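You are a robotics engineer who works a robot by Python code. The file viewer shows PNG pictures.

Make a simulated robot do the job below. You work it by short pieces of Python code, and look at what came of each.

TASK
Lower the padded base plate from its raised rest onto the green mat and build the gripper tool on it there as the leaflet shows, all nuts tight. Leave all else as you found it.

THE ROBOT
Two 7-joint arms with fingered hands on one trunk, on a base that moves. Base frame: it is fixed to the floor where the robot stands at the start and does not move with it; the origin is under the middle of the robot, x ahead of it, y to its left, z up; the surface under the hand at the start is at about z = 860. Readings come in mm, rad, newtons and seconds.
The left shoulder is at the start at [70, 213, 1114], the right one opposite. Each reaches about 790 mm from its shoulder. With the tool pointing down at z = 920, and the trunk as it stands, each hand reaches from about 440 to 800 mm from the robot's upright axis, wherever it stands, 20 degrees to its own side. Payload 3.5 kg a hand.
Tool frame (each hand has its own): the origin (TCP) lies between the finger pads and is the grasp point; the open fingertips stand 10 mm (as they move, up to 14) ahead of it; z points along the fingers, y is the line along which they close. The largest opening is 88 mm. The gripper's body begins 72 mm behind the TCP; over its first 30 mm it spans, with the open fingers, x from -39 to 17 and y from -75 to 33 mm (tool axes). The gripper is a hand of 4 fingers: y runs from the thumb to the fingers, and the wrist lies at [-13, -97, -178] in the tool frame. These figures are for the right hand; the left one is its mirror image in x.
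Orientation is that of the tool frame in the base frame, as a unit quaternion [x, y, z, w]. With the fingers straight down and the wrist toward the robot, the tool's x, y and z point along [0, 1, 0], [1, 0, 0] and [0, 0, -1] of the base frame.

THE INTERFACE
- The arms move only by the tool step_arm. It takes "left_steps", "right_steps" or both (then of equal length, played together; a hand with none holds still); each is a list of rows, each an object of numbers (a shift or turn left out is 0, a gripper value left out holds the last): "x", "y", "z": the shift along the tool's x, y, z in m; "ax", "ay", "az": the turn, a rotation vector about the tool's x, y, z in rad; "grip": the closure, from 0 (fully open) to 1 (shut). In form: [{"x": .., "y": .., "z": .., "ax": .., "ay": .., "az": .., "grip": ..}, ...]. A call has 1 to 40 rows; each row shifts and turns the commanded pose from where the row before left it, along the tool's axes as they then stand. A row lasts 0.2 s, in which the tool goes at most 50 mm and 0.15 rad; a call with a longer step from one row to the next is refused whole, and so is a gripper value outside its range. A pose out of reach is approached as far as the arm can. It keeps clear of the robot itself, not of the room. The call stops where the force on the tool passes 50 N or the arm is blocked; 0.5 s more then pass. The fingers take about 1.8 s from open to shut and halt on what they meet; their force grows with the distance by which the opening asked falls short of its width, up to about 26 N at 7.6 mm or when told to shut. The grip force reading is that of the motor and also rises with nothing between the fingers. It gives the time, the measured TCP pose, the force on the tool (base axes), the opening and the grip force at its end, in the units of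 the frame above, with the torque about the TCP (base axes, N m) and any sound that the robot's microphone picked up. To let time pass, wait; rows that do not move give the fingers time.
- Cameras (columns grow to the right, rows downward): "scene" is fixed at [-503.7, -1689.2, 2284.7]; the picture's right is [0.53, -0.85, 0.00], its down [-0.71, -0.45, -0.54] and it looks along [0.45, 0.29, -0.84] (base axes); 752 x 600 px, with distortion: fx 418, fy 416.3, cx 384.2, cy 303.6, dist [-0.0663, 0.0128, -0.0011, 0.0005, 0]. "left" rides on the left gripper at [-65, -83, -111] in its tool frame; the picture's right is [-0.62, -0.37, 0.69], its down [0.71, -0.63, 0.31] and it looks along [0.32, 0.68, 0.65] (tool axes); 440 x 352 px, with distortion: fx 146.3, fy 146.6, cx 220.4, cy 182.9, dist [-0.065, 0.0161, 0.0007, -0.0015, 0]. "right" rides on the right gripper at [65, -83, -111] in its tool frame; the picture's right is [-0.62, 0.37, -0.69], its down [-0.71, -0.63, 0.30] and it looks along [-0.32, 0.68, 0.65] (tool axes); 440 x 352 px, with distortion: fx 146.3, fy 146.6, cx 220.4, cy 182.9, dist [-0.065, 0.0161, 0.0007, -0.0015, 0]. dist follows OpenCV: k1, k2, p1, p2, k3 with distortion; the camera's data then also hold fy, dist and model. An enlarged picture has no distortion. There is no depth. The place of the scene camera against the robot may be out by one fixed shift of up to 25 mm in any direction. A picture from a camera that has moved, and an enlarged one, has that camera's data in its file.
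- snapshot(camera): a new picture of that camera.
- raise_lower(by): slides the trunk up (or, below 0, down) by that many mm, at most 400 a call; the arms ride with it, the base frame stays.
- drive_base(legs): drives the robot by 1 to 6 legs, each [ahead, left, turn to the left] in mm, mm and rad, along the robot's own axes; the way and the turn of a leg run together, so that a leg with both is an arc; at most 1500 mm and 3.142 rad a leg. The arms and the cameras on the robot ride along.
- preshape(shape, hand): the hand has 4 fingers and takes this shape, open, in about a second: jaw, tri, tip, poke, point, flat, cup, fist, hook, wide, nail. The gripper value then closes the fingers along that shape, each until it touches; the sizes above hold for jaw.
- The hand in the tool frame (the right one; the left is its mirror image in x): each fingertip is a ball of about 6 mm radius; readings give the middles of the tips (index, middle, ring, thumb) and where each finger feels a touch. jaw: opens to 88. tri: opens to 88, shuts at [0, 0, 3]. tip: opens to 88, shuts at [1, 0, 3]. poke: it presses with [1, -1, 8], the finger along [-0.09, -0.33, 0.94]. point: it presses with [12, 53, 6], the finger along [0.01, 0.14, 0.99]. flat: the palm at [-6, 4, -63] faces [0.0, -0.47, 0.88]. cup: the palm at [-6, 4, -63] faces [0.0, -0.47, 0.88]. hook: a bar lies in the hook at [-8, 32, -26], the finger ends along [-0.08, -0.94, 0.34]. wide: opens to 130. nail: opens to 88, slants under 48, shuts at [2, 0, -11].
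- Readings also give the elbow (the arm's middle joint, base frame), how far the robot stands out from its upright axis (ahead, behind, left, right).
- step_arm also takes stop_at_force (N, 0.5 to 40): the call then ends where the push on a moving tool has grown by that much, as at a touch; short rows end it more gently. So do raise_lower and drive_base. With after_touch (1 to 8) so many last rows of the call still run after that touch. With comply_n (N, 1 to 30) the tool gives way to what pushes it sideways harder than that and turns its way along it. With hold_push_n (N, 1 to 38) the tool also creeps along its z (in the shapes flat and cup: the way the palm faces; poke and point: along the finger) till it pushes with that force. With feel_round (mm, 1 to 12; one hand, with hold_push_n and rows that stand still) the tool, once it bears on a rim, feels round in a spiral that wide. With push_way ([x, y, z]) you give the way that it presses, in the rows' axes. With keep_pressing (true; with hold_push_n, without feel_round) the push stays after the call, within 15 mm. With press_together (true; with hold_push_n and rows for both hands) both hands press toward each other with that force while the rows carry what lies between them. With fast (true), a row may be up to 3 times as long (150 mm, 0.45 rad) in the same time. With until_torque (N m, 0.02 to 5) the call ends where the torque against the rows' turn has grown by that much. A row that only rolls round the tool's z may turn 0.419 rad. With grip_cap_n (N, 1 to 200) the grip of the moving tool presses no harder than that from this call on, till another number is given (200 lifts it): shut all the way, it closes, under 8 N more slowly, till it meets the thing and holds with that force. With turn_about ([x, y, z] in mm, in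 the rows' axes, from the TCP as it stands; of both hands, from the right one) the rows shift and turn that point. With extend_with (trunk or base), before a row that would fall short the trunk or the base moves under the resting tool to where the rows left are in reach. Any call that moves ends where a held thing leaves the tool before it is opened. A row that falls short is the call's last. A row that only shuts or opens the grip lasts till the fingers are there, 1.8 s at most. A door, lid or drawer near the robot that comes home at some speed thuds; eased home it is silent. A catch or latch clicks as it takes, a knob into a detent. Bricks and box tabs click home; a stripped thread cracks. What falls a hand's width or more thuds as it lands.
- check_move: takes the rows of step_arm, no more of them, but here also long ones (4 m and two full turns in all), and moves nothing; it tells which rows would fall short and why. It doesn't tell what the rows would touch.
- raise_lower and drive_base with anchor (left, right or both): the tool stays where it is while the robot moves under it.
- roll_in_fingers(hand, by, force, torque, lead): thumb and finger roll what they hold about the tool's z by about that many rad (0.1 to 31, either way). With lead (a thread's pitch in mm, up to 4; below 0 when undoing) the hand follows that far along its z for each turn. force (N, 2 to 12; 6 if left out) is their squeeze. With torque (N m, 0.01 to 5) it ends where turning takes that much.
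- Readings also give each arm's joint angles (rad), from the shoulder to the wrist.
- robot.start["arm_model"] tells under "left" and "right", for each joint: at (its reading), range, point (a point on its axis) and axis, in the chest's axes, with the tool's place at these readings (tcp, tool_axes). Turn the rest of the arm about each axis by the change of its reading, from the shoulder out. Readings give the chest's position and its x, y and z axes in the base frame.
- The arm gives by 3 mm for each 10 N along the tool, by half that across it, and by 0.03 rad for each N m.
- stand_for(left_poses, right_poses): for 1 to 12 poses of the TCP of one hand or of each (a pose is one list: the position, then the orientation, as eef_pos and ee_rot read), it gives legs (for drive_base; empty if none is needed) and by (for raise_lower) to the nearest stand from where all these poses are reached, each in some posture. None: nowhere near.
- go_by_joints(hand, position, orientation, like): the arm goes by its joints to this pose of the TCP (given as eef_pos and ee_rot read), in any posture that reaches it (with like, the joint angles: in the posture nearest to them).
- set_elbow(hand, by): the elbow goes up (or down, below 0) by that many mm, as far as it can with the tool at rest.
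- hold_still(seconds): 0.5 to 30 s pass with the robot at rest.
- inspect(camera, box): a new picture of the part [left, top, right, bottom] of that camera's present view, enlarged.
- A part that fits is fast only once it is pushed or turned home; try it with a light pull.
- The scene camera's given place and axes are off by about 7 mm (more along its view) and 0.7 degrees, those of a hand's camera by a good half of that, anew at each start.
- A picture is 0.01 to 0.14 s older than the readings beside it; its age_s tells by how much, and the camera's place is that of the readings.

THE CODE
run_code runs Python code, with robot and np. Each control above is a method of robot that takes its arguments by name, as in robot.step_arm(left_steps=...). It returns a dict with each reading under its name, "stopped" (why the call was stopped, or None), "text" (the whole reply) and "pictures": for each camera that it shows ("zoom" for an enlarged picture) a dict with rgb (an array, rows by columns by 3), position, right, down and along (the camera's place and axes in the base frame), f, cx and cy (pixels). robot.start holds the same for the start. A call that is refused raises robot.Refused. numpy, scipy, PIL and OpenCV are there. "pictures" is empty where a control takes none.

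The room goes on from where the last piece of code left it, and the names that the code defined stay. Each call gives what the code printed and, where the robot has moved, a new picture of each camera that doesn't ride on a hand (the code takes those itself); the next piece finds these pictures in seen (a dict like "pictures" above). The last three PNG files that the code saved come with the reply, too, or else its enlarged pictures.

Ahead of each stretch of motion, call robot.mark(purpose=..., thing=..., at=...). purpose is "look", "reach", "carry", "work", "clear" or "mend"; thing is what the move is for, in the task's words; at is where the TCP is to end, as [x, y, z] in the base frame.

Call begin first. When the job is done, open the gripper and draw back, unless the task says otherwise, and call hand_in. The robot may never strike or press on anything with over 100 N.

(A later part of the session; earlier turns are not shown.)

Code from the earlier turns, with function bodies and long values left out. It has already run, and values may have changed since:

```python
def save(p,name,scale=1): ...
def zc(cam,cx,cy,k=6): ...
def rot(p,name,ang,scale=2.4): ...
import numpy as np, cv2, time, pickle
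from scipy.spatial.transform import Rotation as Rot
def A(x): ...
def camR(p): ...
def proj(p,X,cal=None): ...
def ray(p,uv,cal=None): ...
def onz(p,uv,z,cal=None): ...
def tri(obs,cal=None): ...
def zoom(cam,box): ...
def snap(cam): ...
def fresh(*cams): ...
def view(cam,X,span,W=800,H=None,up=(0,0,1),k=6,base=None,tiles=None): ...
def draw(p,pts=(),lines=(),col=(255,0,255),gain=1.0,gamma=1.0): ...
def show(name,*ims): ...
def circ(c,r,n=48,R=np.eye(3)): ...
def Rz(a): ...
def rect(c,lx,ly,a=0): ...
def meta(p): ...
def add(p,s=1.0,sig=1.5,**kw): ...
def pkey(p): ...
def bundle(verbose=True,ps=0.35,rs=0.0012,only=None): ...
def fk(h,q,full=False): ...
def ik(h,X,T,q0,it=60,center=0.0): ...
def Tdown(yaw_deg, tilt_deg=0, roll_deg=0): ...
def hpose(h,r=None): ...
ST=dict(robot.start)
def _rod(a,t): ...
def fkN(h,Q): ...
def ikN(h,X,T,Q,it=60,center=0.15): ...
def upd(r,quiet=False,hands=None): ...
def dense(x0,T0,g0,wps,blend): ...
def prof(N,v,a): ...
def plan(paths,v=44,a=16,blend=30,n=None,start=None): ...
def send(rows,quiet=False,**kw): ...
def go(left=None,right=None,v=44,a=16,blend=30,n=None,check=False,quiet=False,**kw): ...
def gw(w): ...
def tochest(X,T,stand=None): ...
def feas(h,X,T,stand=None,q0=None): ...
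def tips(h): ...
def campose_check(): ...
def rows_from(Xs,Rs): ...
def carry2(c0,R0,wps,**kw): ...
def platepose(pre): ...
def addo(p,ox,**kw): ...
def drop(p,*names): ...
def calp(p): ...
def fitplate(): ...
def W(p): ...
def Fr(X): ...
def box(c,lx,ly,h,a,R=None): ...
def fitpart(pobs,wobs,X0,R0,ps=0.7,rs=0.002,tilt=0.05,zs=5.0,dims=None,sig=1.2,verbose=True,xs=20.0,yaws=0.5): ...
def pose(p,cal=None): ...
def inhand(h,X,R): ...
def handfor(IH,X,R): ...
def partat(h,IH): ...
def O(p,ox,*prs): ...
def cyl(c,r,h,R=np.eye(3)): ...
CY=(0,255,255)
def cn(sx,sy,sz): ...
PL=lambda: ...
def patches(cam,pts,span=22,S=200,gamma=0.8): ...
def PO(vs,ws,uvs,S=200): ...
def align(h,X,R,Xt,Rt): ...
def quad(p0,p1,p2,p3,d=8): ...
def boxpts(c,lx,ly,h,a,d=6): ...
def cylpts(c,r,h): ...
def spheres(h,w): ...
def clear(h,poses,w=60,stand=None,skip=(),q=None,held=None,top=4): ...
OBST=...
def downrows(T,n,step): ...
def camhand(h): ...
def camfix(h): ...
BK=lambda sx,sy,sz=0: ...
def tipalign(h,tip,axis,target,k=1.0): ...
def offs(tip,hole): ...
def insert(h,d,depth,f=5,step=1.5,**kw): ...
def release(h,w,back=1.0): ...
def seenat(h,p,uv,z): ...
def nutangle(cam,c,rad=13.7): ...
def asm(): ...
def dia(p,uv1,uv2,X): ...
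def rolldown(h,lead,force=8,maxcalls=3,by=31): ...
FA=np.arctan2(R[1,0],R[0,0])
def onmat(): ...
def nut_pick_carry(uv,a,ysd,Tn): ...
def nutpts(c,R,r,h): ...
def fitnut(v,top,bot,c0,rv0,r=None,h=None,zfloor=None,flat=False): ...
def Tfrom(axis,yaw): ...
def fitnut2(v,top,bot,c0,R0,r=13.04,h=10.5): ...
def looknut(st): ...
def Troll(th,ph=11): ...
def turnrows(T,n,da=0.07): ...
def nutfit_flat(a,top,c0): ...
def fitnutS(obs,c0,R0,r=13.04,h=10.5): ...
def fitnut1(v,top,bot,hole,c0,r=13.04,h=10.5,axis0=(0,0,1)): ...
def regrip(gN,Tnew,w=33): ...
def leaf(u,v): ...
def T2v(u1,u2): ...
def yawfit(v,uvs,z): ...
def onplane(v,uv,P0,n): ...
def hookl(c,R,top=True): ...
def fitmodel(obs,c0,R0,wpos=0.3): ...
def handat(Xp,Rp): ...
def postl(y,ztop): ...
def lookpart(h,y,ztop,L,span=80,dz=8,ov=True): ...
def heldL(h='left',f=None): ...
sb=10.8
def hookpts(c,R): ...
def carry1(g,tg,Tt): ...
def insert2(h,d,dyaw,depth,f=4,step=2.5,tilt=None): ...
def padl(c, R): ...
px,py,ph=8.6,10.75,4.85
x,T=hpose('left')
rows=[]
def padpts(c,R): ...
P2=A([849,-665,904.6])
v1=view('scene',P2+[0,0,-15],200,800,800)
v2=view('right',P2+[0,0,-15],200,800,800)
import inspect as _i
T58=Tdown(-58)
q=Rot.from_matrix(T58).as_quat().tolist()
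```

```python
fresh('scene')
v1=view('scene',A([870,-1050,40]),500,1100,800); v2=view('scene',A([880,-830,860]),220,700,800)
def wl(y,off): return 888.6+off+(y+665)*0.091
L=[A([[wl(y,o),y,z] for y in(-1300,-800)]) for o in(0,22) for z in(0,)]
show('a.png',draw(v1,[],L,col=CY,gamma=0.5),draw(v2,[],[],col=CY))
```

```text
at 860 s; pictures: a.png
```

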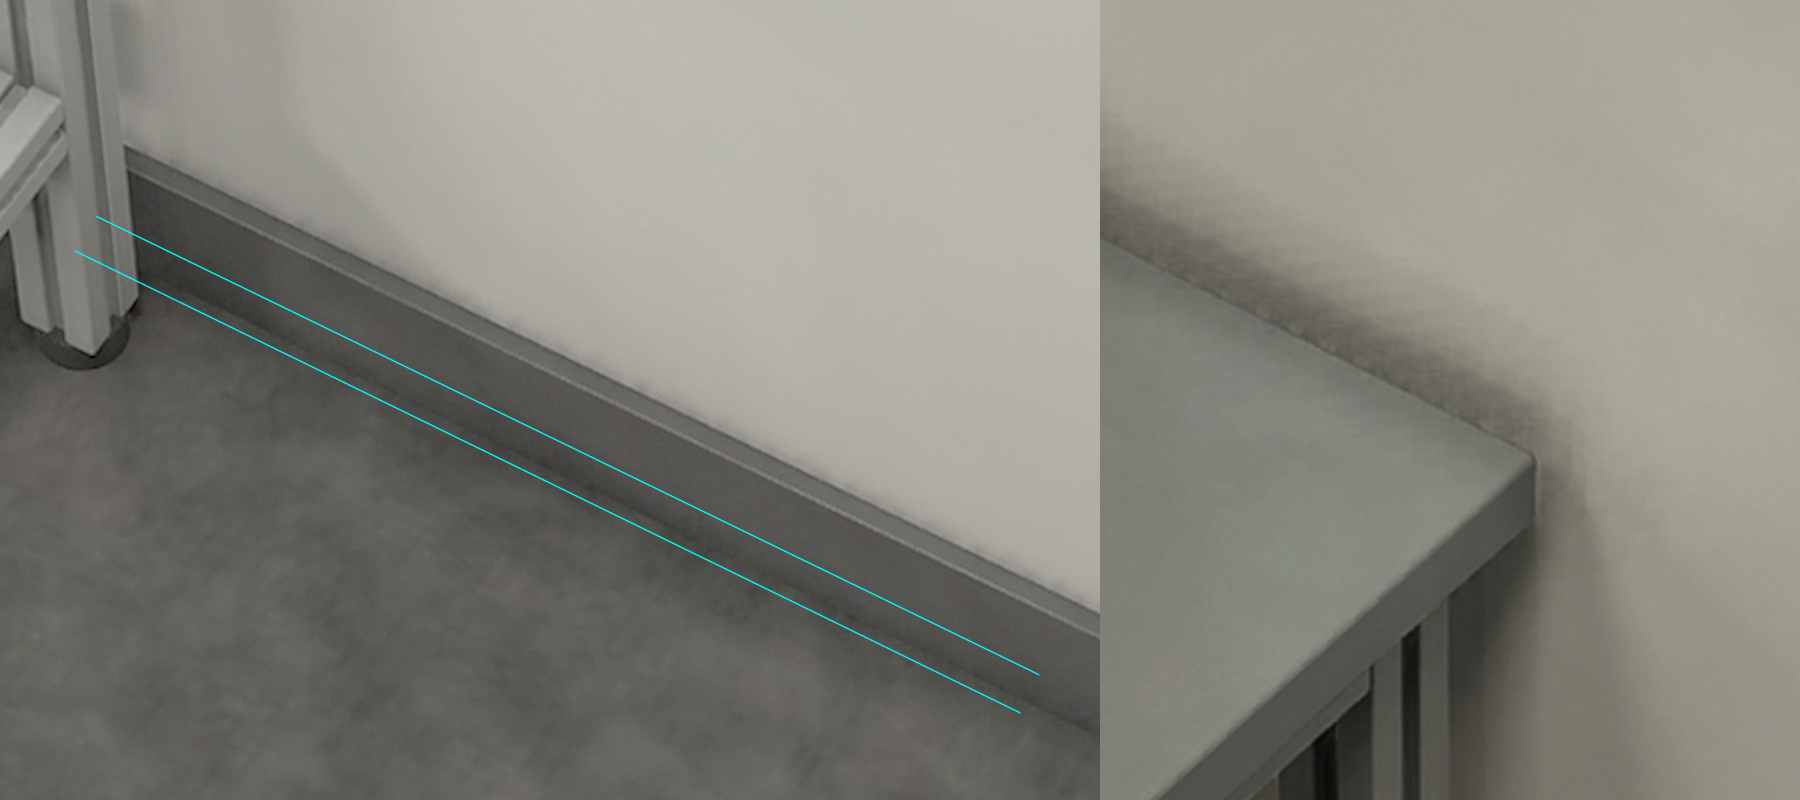

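```python
robot.mark(purpose='clear',thing='padded finger',at=[670,-45,1062])
release('left',36,back=0.5)
x,T=hpose('right'); xl,Tl=hpose('left'); T54=Tdown(-54.4)
OBSL=A([670,-45,1062]); TOL=Tdown(-100)
LP=[(xl+[0,0,28],Tl),(xl+[8,35,58],Tdown(-15)),([610,-130,1085],Tdown(-60)),(OBSL,TOL,gw(24))]
RP=[([570,-490,1065],Tdown(70)),([640,-585,1065],Tdown(5)),([700,-645,1060],T54,gw(40))]
rows,P=plan({'right':RP,'left':LP},v=36,a=10,blend=20); print(len(rows['left']))
clear('right',P['right'],36); clear('left',P['left'],36)
print(robot.check_move(left_steps=rows['left'],right_steps=rows['right'])['text'][:300])
send(rows)
robot.mark(purpose='reach',thing='padded finger',at=[849,-665,898])
upd(robot.drive_base(legs=[[100,0,0]])); print(ST['robot x, y, heading'])
```

```text
released left 37.9 None [0.6, 0.3, 0.3]
28
right rows 28 joint margin 0.28 [('card', (51, 'thumb', 28)), ('blackb', (55, 'finger', 0)), ('sR', (90, 'finger', 0)), ('top', (102, 'finger', 0))]
left rows 28 joint margin 0.21 [('padI', (4, 'thumb', 1)), ('blackb', (10, 'thumb', 1)), ('hookI', (11, 'finger', 0)), ('blue', (28, 'finger', 0))]
every row is in reach
left fingertips at the last pose, as now bent (base frame): [[665.0, -69.0, 1059.0], [677.0, -44.0, 1102.0], [691.0, -43.0, 1109.0], [673.0, -21.0, 1060.0]]
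right fingertips at the last pose, as now bent (base frame): [[720.0, -661.0, 1057.0], [708.0, -669.0, 1058.0], [679.0, -
R [ 700.7 -643.7 1060.7] yaw -54.3 zax [ 1. -2.] F [ 0.4 -0.7  1.6] M [ 0.    0.02 -0.03] w 40.3 gf 0.2
L [ 669.1  -47.9 1063.2] yaw -100.0 zax [-0. -2.] F [-0.3 -0.4  0.4] M [0.01 0.03 0.  ] w 24.2 gf 0.0
t 868.6 stopped None ["left joints allow a turn about the tool's z of: [0.873, -3.316]", "right joints allow a turn about the tool's z of: [0.524, -2.094]", 'stops so far: 1, the hardest at 57 N']
L [ 772.7  -47.2 1062.2] yaw -100.0 zax [-2. -2.] F [ 0.1 -0.1  0.7] M [ 0.01 -0.02  0.01] w 24.2 gf 0.1
R [ 802.7 -643.1 1060.5] yaw -54.3 zax [-1. -3.] F [ 0.9 -0.2 -0.5] M [-0.04  0.02 -0.03] w 40.3 gf 0.1
t 870.3 stopped None ['stops so far: 1, the hardest at 57 N']
[198.8, -230.1, 0.001]
at 870 s; pictures: scene
```

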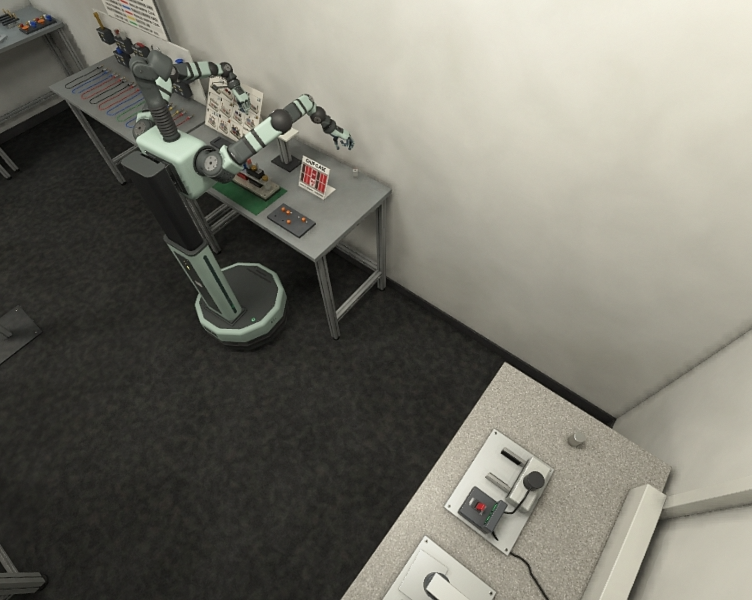

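```python
P2=A([849.8,-665.6,904.6]); RP2=Rz(np.radians(35.6+180))
fresh('right'); a0=view('right',P2+[0,0,-12],90,800,800)
rows,P=plan({'right':[(P2+[-8,4,75],T54,gw(40)),(P2+[0,0,30],T54,gw(38))]},v=28,a=8,blend=14)
_,Pf=plan({'right':[(P2+[-8,4,75],T54,gw(40)),(P2+[0,0,-7],T54,gw(38))]},v=28,a=8,blend=14)
clear('right',Pf['right'],38,skip=('pad2',)); print(robot.check_move(right_steps=rows['right']+[{'z':0.04}])['text'][:300])
show('a.png',draw(a0,[],padl(P2,RP2),col=CY,gamma=0.8))
```

```text
right rows 10 joint margin 0.31 [('wall', (22, 'knuckle', 10)), ('card', (63, 'wrist', 10)), ('shelf', (124, 'forearm', 10)), ('post', (199, 'forearm', 10))]
every row is in reach
right fingertips at the last pose, as now bent (base frame): [[869.0, -683.0, 892.0], [857.0, -692.0, 892.0], [827.0, -674.0, 941.0], [832.0, -644.0, 893.0]]
at 870 s; pictures: scene, a.png
```

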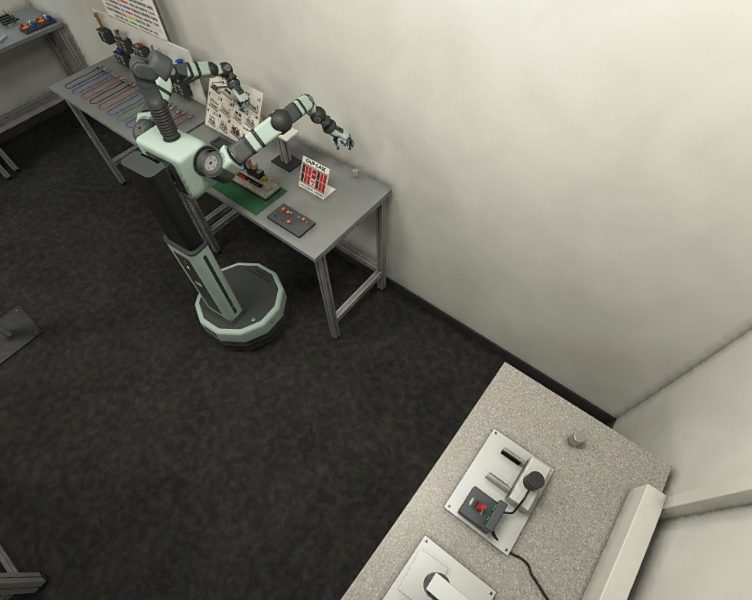

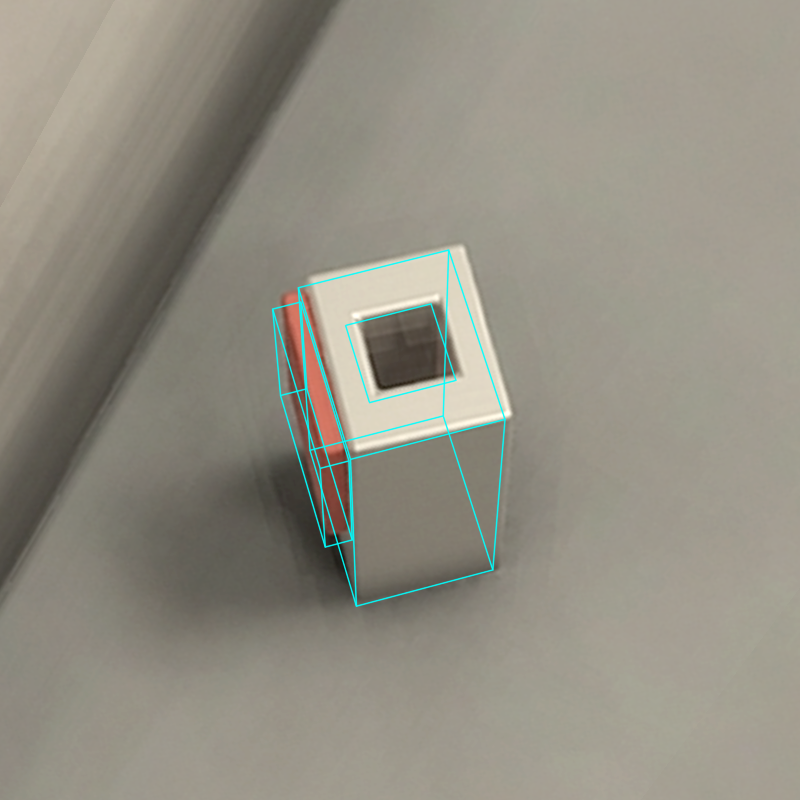

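```python
c_=yawfit(a0,[(354,453),(514,417),(464,244),(308,276)],904.6)
cP=seenat('right',a0,(408,346),904.6); ypad=33.2
T54=Tdown(ypad-90); RP2=Rz(np.radians(ypad+180))
IHc=A([-1.3,-0.8,-6.5]); g=cP-T54@IHc
rows,P=plan({'right':[(g+[-8,4,80],T54,gw(40)),(g+[0,0,28],T54,gw(38)),(g+[0,0,8],T54,gw(37)),(g,T54,gw(35))]},v=24,a=6,blend=10); send(rows); print(ST['right_fingertips'])
fresh('right'); x,T=hpose('right'); ch=camhand('right'); a=view('right',cP+[0,0,-12],70,900,900)
show('a.png',draw(a,[],padl(ch+T@IHc,RP2),col=CY,gamma=0.8))
```

```text
[ 849.  -666.7  904.6] sides [17.7, 21.8, 17.7, 22.0] ang [-146.4  -56.6   32.8  123.4] mean 33.3
seen [ 850.64 -664.    904.31] camfix [ 1.45  2.48 -0.57]
R [ 850.6 -664.8  898.2] yaw -56.8 zax [2. 1.] F [0.  0.8 0.1] M [0.02 0.01 0.01] w 35.7 gf 0.1
t 873.7 stopped None ["right joints allow a turn about the tool's z of: [0.175, -1.396]", 'stops so far: 1, the hardest at 57 N']
[[7.0, 23.5, 3.0], [-7.1, 23.8, 2.9], [-21.4, -5.7, -46.8], [0.0, -24.5, 1.1]]
at 874 s; pictures: scene, a.png
```

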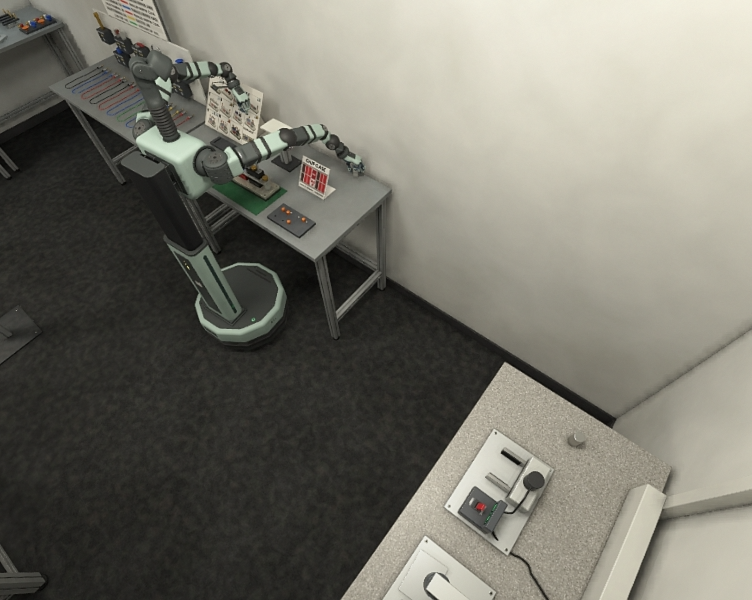

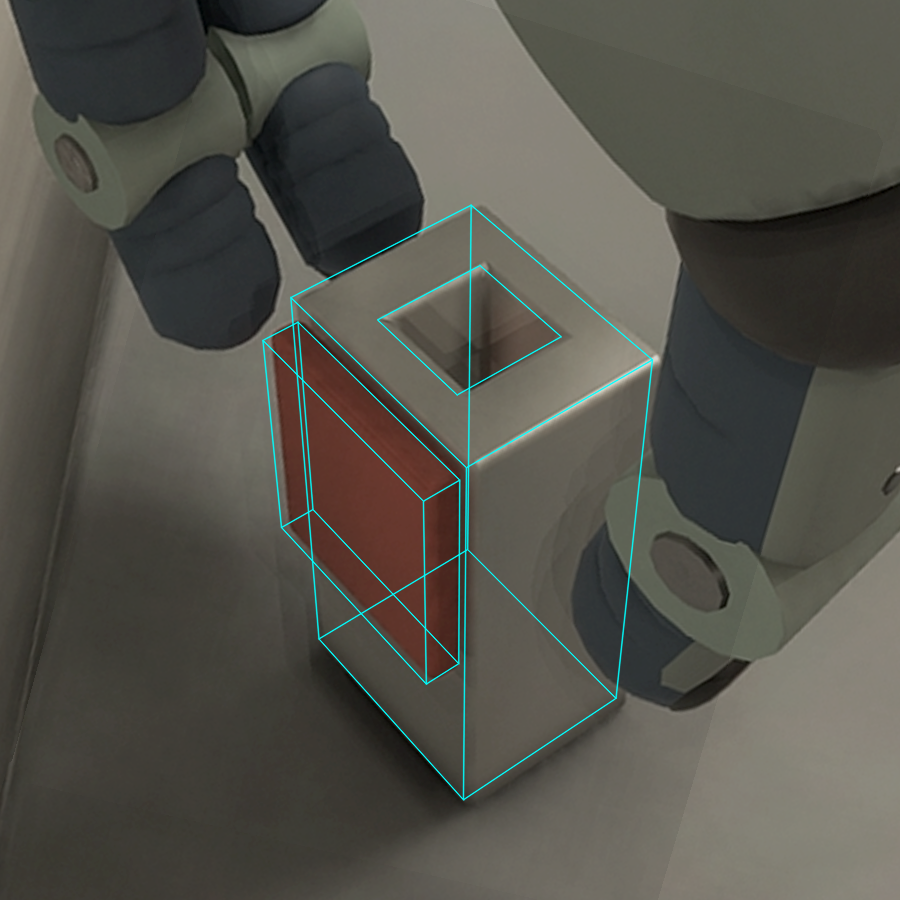

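```python
send({'right':[{'x':-0.0003},{'grip':1.0},{}]},grip_cap_n=11); print(ST['right_fingertips'])
assert ST['stopped'] is None and 12<ST['right_grip_width']<25
x,T=hpose('right'); IHR=T.T@RP2; OBST.pop('pad2',None)
robot.mark(purpose='carry',thing='padded finger',at=[float(v) for v in W([0,-88.7,131])])
rows,_=plan({'right':[(x+[-4,2,40],T),([790,-650,1040],Tdown(-45)),([745,-600,1085],Tdown(-35))]},v=30,a=6,blend=20); clear('right',_['right'],24,held=cylpts([0,0,37],14,43)); send(rows); print(ST['right_fingertips'])
fresh('right'); x,T=hpose('right'); ch=camhand('right'); a=view('right',ch+T@A([0,0,6]),70,900,900)
show('a.png',draw(a,[],padl(ch+T@IHc,T@IHR),col=CY,gamma=0.8))
```

```text
R [ 850.2 -664.9  898. ] yaw -56.8 zax [2. 1.] F [ 0.  -0.5 -0.4] M [ 0.   -0.02 -0.01] w 17.3 gf 11.7
t 875.8 stopped None ['left_mean force: [0.03, 0.0, -0.37]', 'right_mean force: [0.2, -0.12, -0.04]', 'right_touch: [[7.7, 9.7, 2.8], [-8.1, 9.0, 2.2], -, [0.0, -12.2, 2.0]]', "right joints allow a turn about the tool's z of: [0.175, -1.396]", 'stops so far: 1, the hardest at 57 N']
[[7.2, 12.5, 3.1], [-7.4, 12.9, 3.2], [-20.6, -6.1, -51.9], [0.3, -15.4, 1.2]]
right rows 13 joint margin 0.38 [('wall', (23, 'knuckle', 0)), ('card', (56, 'held', 11)), ('shelf', (118, 'forearm', 0)), ('post', (194, 'forearm', 0))]
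R [ 743.4 -599.  1085. ] yaw -34.8 zax [-2.  4.] F [ 1.1  0.5 -0.2] M [ 0.   -0.01  0.02] w 17.3 gf 11.1
t 878.9 stopped None ['right_touch: [[6.4, 10.0, 3.0], [-8.3, 10.8, 3.1], -, [0.2, -11.5, 1.7]]', "right joints allow a turn about the tool's z of: [1.396, -2.793]", 'stops so far: 1, the hardest at 57 N']
[[7.2, 12.5, 3.1], [-7.4, 12.9, 3.2], [-21.0, -4.6, -54.9], [0.3, -15.4, 1.2]]
at 879 s; pictures: scene, a.png
```

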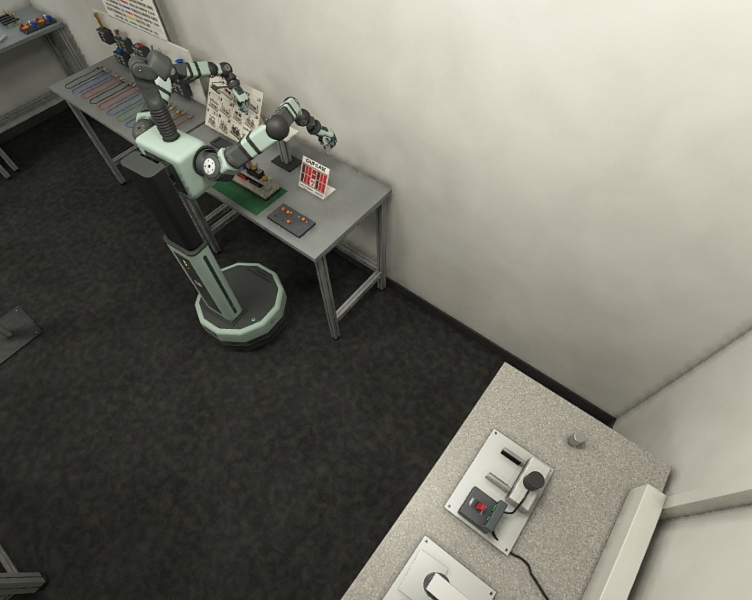

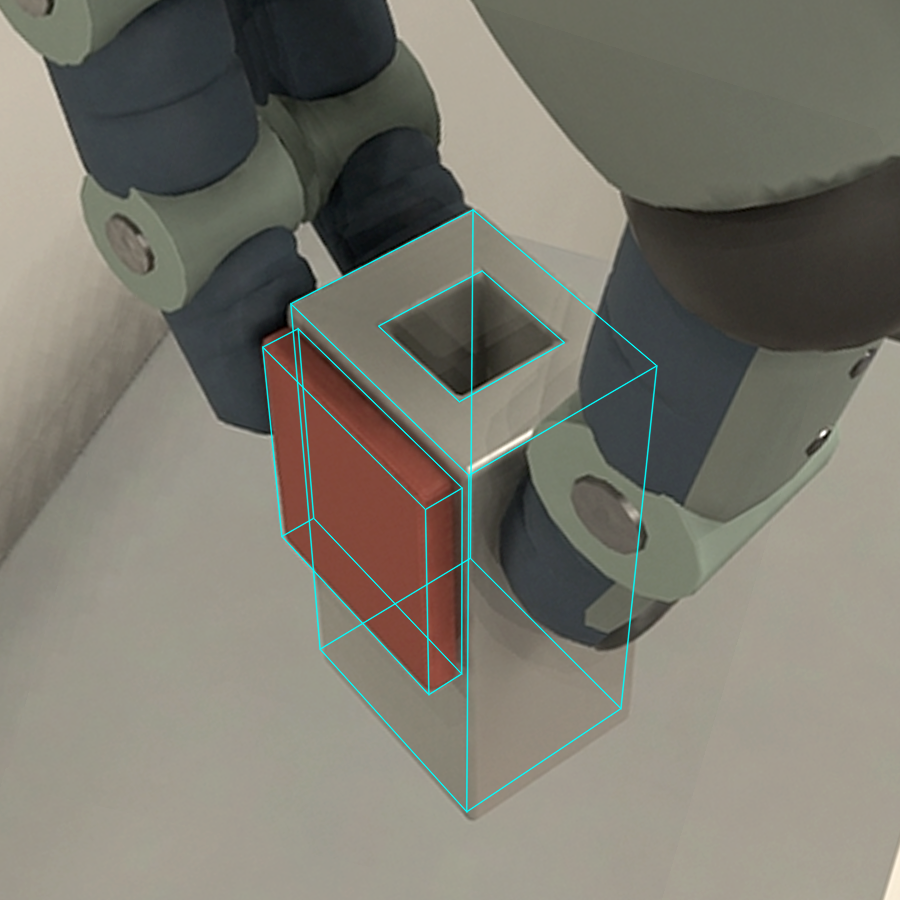

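```python
upd(robot.drive_base(legs=[[-100,0,0]])); print(ST['robot x, y, heading'])
postQ=W([0,-88.7,145.6]); tg,Tt=handat(postQ+[0,0,43.7+6],Rz(FA-np.pi/2)); print(tg,np.degrees(np.arctan2(Tt[1,1],Tt[0,1])))
rows,P=plan({'right':[([570,-440,1100],Tdown(-12)),(tg+[4,-14,16],Tt),(tg+[0,0,6],Tt),(tg,Tt)]},v=32,a=7,blend=16); clear('right',P['right'],24,held=cylpts([0,0,37],14,43))
send(rows); print(ST['right_fingertips'])
a,b=lookpart('right',-88.7,145.6,lambda:heldL('right',padl),span=110,dz=4)
```

```text
L [ 672.3  -48.6 1063.4] yaw -100.0 zax [-0. -2.] F [ 0.  -0.5 -0.1] M [0.02 0.   0.01] w 24.2 gf 0.1
R [ 644.2 -600.7 1085.3] yaw -34.8 zax [-2.  4.] F [ 0.4  0.6 -0.3] M [ 0.01  0.   -0.01] w 17.3 gf 11.0
t 880.6 stopped None ['right_touch: [[7.0, 10.0, 3.4], [-8.4, 10.3, 2.9], -, [0.8, -12.2, 1.7]]', 'stops so far: 1, the hardest at 57 N']
[97.7, -224.9, -0.007]
[ 526.12 -339.82 1080.61] -3.6851172748497314
right rows 14 joint margin 0.17 [('blackb', (6, 'held', 14)), ('padI', (38, 'held', 14)), ('card', (63, 'held', 0)), ('sR', (78, 'held', 14))]
R [ 526.9 -340.2 1080.4] yaw -3.9 zax [-3.  0.] F [ 0.9 -0.1 -0.7] M [0.01 0.01 0.02] w 17.3 gf 10.9
t 884.5 stopped None ['right_touch: [[5.0, 8.1, 3.4], [-6.4, 10.3, 3.5], -, [-1.0, -13.1, 2.3]]', "right joints allow a turn about the tool's z of: [1.92, -3.491]", 'stops so far: 1, the hardest at 57 N']
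[[6.0, 13.2, 3.5], [-5.7, 13.1, 2.7], [-22.1, -3.8, -54.4], [-1.1, -18.0, 2.0]]
at 884 s; pictures: scene, a.png
```

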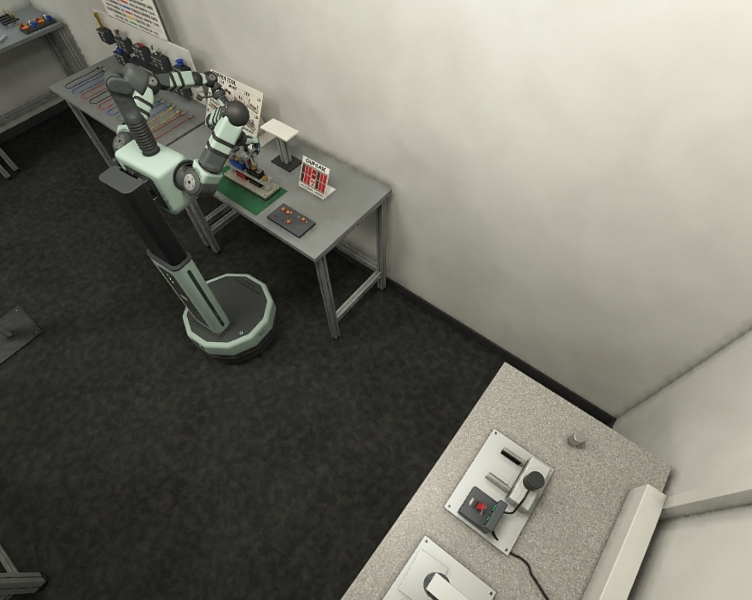

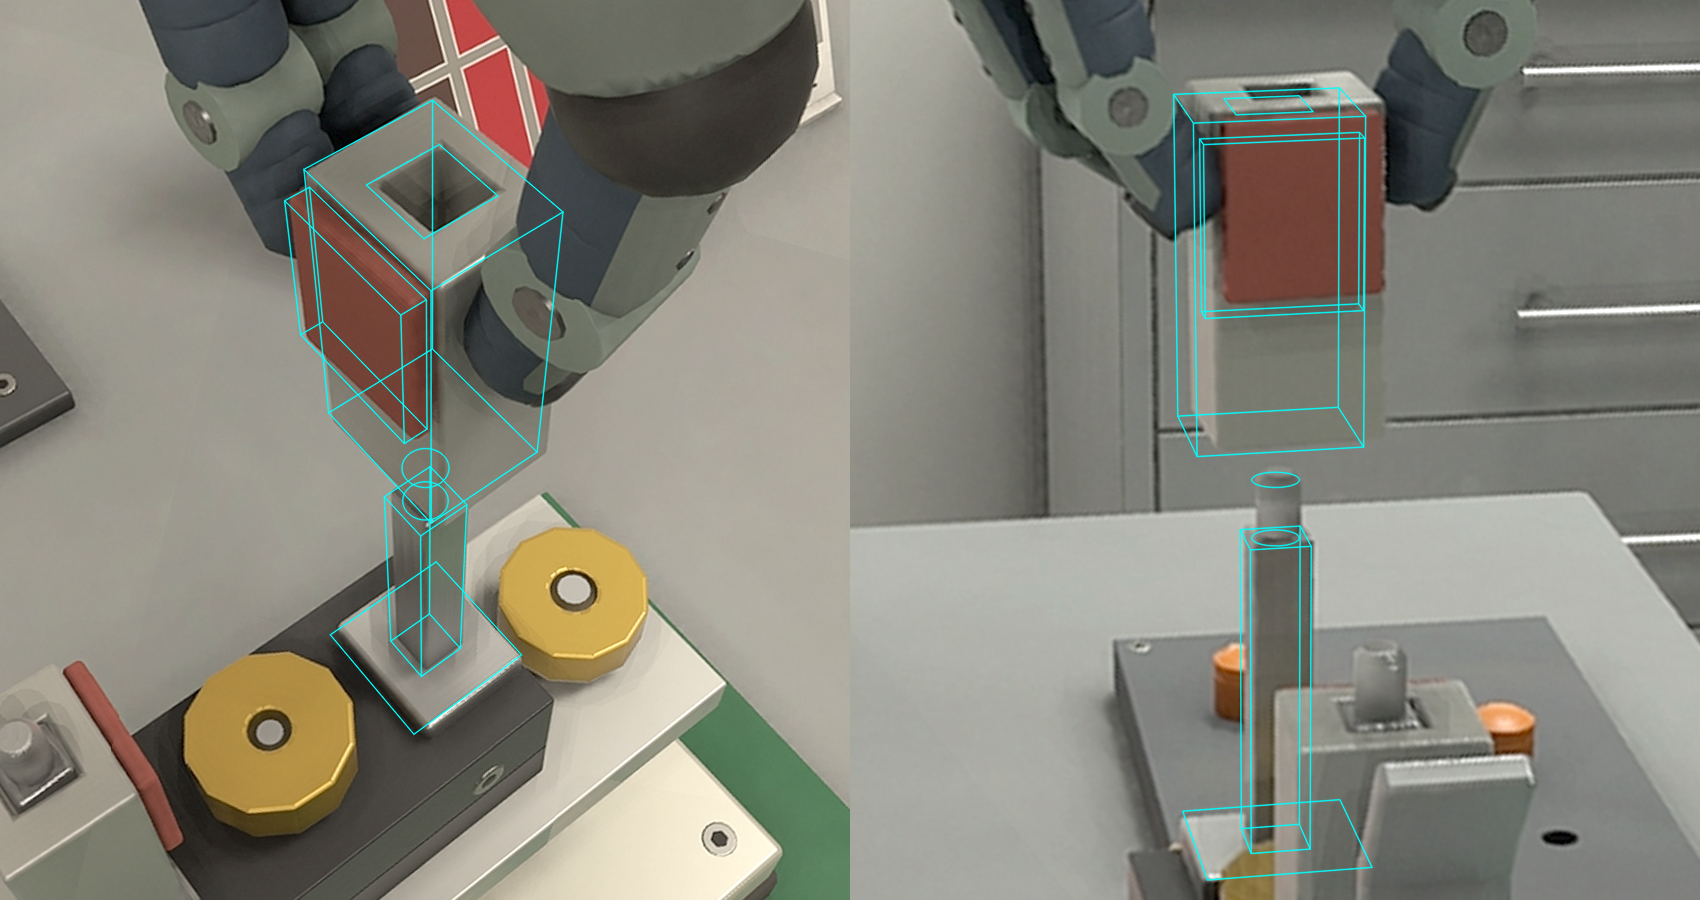

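```python
x,T=hpose('right'); ch=camhand('right'); Hh=-43.7
cH,RHn=fitmodel([(a,[((px,py,0),(435,100)),((-px,py,0),(306,170)),((-px,-py,0),(437,288)),((ph,ph,0),(442,145)),((-ph,ph,0),(370,186)),((-ph,-ph,0),(430,236)),((ph,-ph,0),(503,193)),((px,-py,Hh),(546,453)),((-px,py,Hh),(337,413))]),
  (b,[((-px,py,0),(362,108)),((-px,-py,0),(534,101)),((px,py,0),(336,80)),((px,-py,0),(505,71)),((-px,py,Hh),(365,446)),((-px,-py,Hh),(535,438))])],ch+T@IHc,T@IHR,wpos=0.02)
cS,RS=fitmodel([(a,[((sb,sb,0),(338,628)),((-sb,sb,0),(423,728)),((-sb,-sb,0),(523,652)),((-4,4,43),(428,524))]),(b,[((0,0,51.5),(428,472)),((4,4,43),(406,548)),((-4,4,43),(464,544)),((sb,sb,0),(358,874)),((sb,-sb,0),(334,815))])],W([0,-88.7,94.6]),Rz(FA),wpos=0.02)
bot=cH+RHn[:,2]*Hh; tip_=cS+RS[:,2]*51
print('top',Fr(cH),'bottom',Fr(bot),'axis',RHn[:,2],'yaw',np.degrees(np.arctan2(RHn[1,0],RHn[0,0]))+90,'slide',Fr(cS),'tip',Fr(tip_),np.degrees(np.arctan2(RS[1,0],RS[0,0])),camfix('left'),camfix('right'))
```

```text
rms 2.0 shift [-1.82  0.96  2.1 ] rot [-0.83  0.39  0.77]
rms 2.8 shift [-0.16 -1.09 -0.25] rot [ 0.83 -0.54  0.31]
top [ -1.19 -89.25 196.87] bottom [ -1.59 -89.99 153.17] axis [0.01 0.02 1.  ] yaw -3.1598638178405736 slide [ -0.09 -89.8   94.35] tip [ -0.51 -90.57 145.34] -3.428101023202725 [-0.71 -0.57 -0.68] [0.2  1.06 0.33]
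at 884 s; pictures: none, as the robot has not moved
```

```python
insert2('right',Rz(FA)@A([1.2,-0.5,0]),0,65,f=4,step=3.0,tilt=[0.015,-0.008,0])
fresh('left','right'); v1=view('right',W([0,-88.7,125]),90,850,900); v2=view('left',W([0,-88.7,125]),90,850,900)
show('a.png',draw(v1,[],[],gamma=0.7),draw(v2,[],[],gamma=0.7))
```

```text
R [ 527.3 -340.2 1021.7] yaw -3.8 zax [12. 19.] F [-0.7 -1.7  0.3] M [ 0.02  0.01 -0.02] w 14.0 gf 10.8
t 889.7 stopped stopped in row 23 (right hand): the force on the tool changed by as much as was asked; the commanded pose now lies on the row's line, as far along as the tool got ['right_touch: [[6.6, 8.3, 1.3], [-3.5, 9.1, 6.8], -, [1.0, -13.4, 1.8]]', "right joints allow a turn about the tool's z of: [3.491, -3.491]", 'stops so far: 1, the hardest at 57 N', "stopped in row 23 (right hand): the force on the tool changed by as much as was asked; the commanded pose now lies on the row's line, as far along as the tool got"]
sank [-0.4  0.  58.7]
at 890 s; pictures: scene, a.png
```

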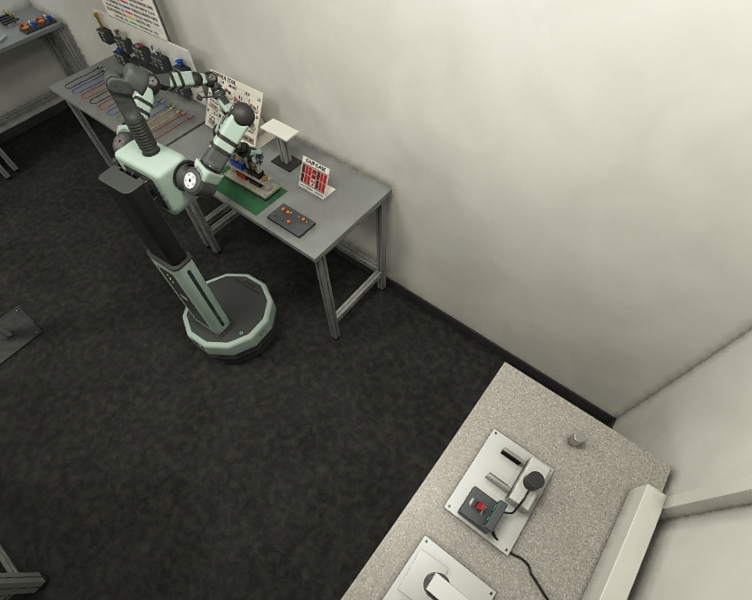

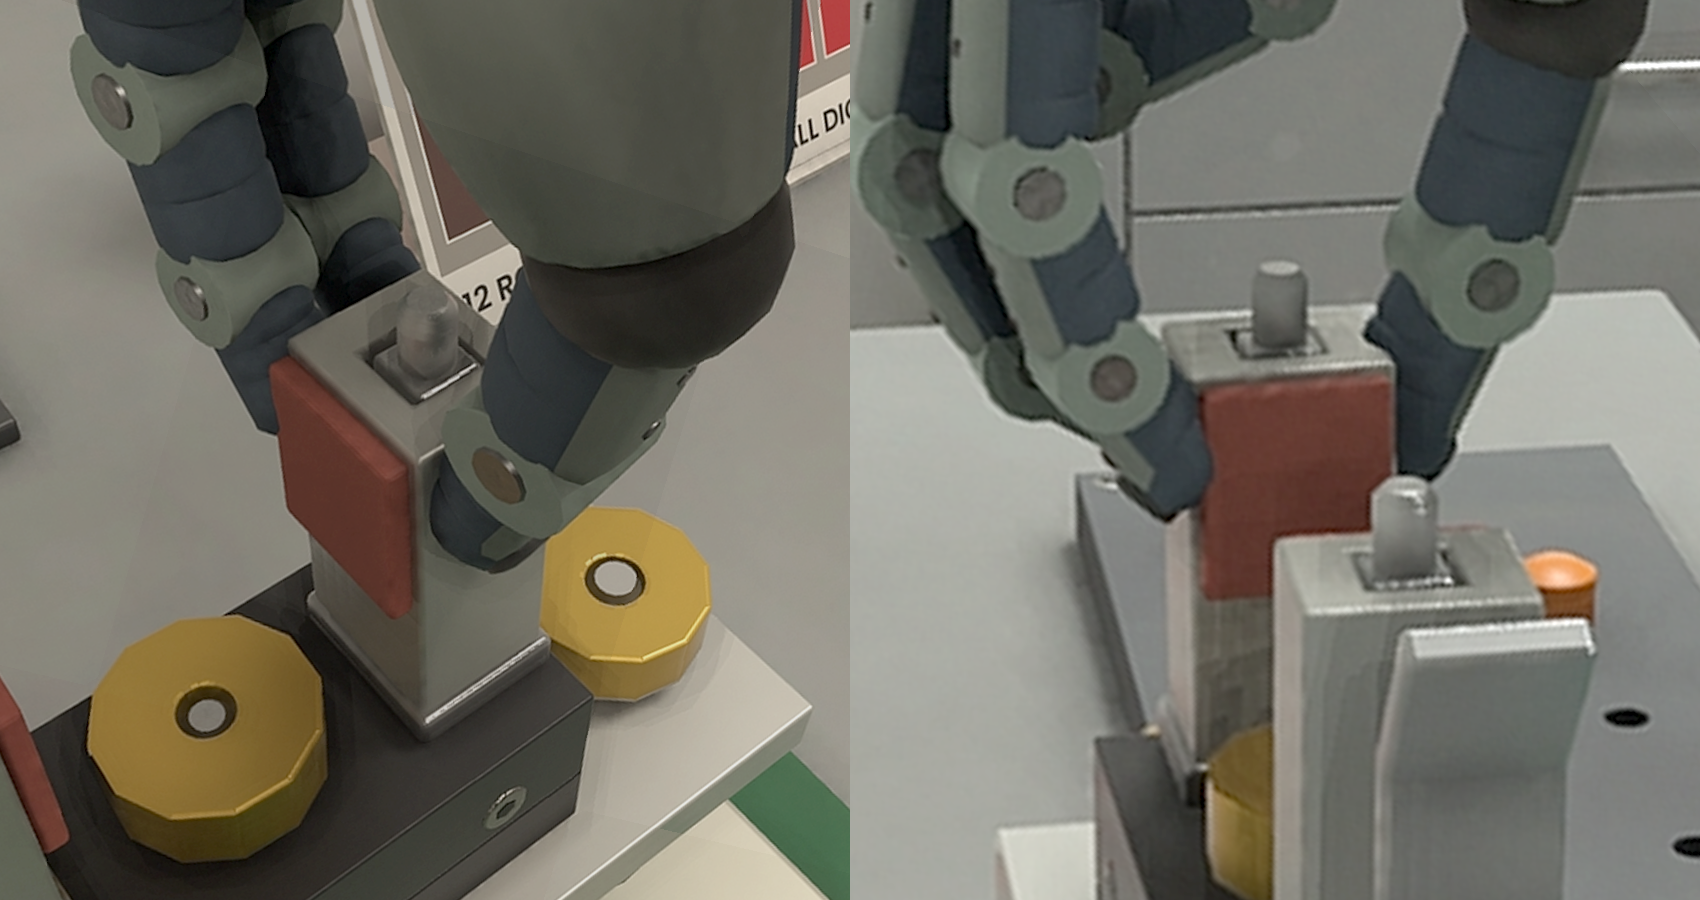

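```python
fresh('scene','right','left')
v1=view('scene',leaf(0.75,0.17),260,1400,700); 
v2=view('scene',leaf(0.5,0.5),480,1400,1100)
show('a.png',draw(v1,[],[])); show('b.png',draw(v2,[],[]))
import os; print(sorted(os.listdir('.'))[:80])
```

```text
['.link', '.mark', '.new', '.shown', 'a.png', 'b.png', 'c.png', 'left.png', 'lib1.py', 'lib2.py', 'lib3.py', 'lib4.py', 'lib5.py', 'lib6.py', 'lib7.py', 'lib8.py', 'now.json', 'pics', 'printed.txt', 'right.png', 'z0.png']
at 890 s; pictures: a.png, b.png
```

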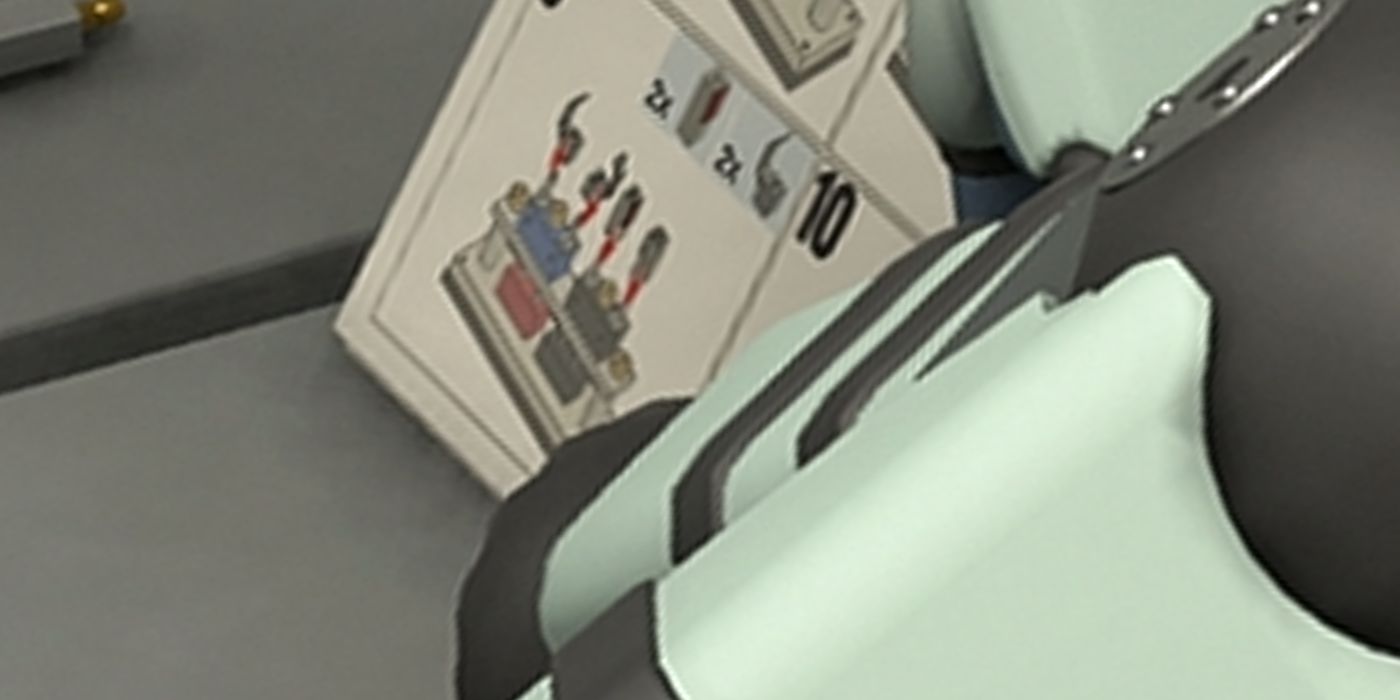

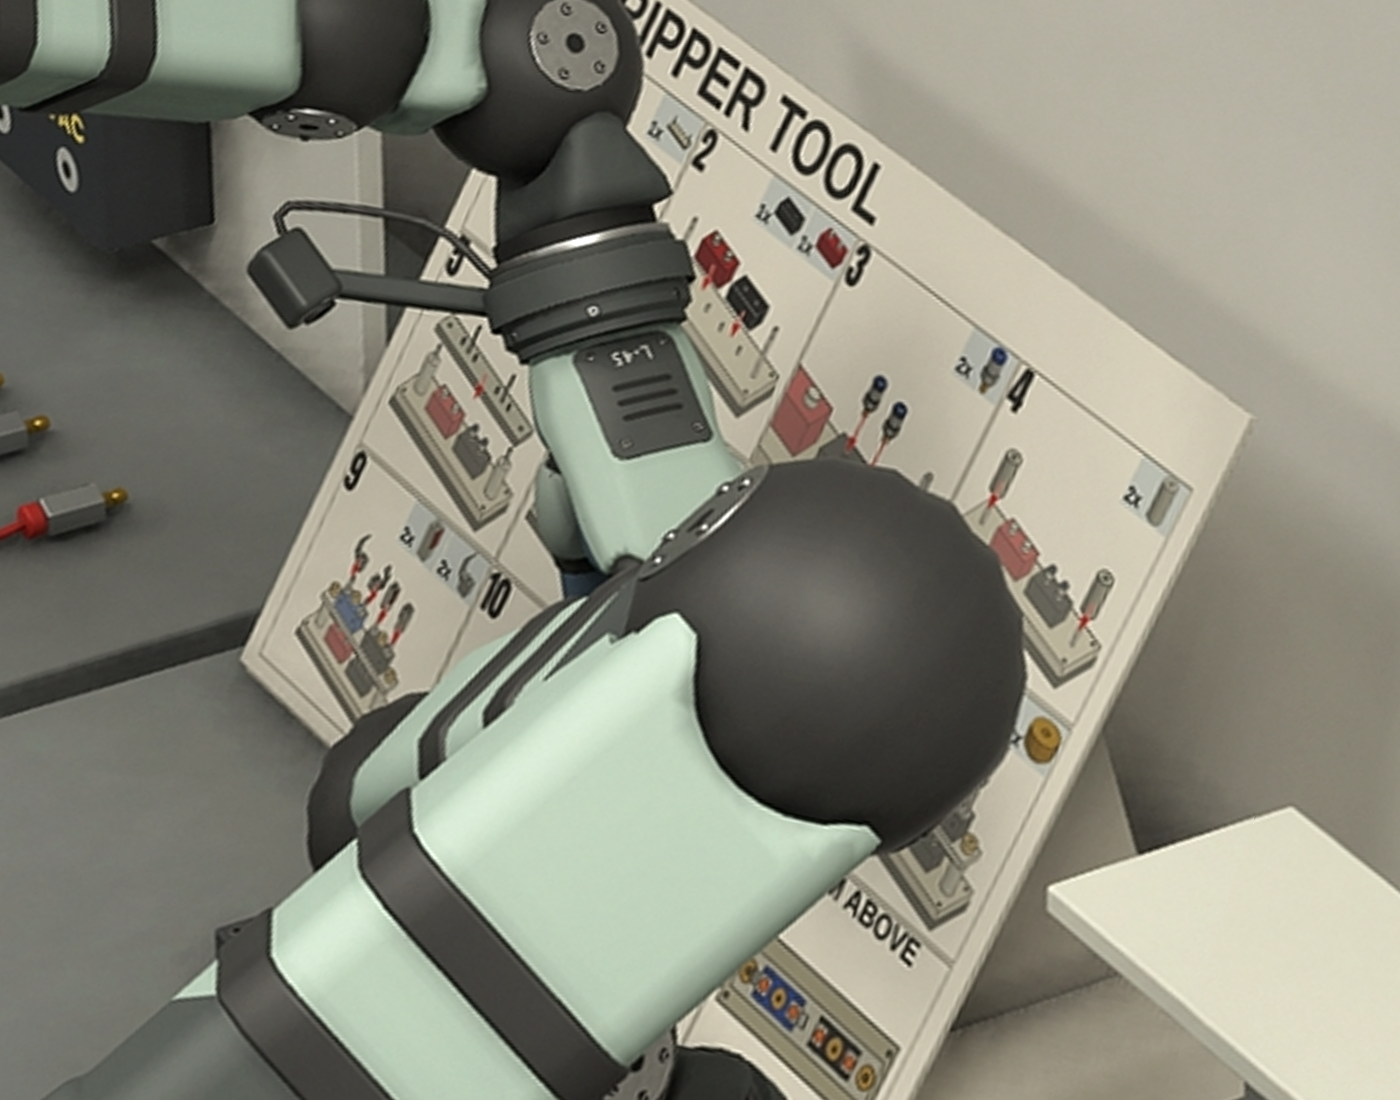

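```python
robot.mark(purpose='clear',thing='padded finger',at=[float(v) for v in hpose('right')[0]+[0,0,30]])
release('right',34,back=0.5)
OBST['padO']=padpts(W([-0.3,-89.2,137.6]),Rz(FA-np.pi/2))
x,T=hpose('right'); C1=A([460,-522,887.5]); Tc=Tdown(-45)
robot.mark(purpose='reach',thing='cap',at=[float(v) for v in C1])
RP=[(x+[0,-2,22],T),(x+[0,-40,36],Tdown(-10)),([490,-480,1000],Tdown(-35),gw(30)),(C1+[2,3,55],Tc),(C1+[0,0,25],Tc,gw(28))]
rows,P=plan({'right':RP},v=36,a=9,blend=16); clear('right',P['right'],34); print(robot.check_move(right_steps=rows['right'])['text'][:200])
send(rows); print(ST['right_fingertips'])
fresh('right','scene'); a=view('right',C1+[0,-12,-6],80,900,900)
def capl(c,R=np.eye(3),r=7.5,h=12.5): return [circ(c,r,R=R),circ(c-R[:,2]*h,r,R=R)]
v1=view('scene',leaf(0.55,0.17),240,900,900)
show('a.png',draw(a,[C1],capl(C1),col=CY,gamma=0.8),draw(v1,[],[]))
```

```text
released right 35.0 None [0.6, -0.4, -0.5]
right rows 13 joint margin -3.83 [('padO', (3, 'thumb', 0)), ('blackb', (8, 'thumb', 2)), ('padI', (40, 'finger', 0)), ('sR', (49, 'finger', 0))]
every row is in reach
right fingertips at the last pose, as now bent (base frame): [[482.0, -532.0, 911.0], [472.0, -543.0, 911.0], [442.0, -532.0, 961.0], [444.0, -505.0, 912.0]]
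R [ 459.8 -522.   916.3] yaw -44.8 zax [-3. -3.] F [-0.4  0.8 -0.1] M [ 0.    0.01 -0.01] w 28.8 gf 0.1
t 894.5 stopped None ["right joints allow a turn about the tool's z of: [3.142, -0.175]", 'stops so far: 1, the hardest at 57 N']
[[7.5, 20.8, 3.2], [-7.1, 19.9, 3.7], [-21.1, -5.8, -45.8], [0.0, -20.7, 2.1]]
at 895 s; pictures: scene, a.png
```

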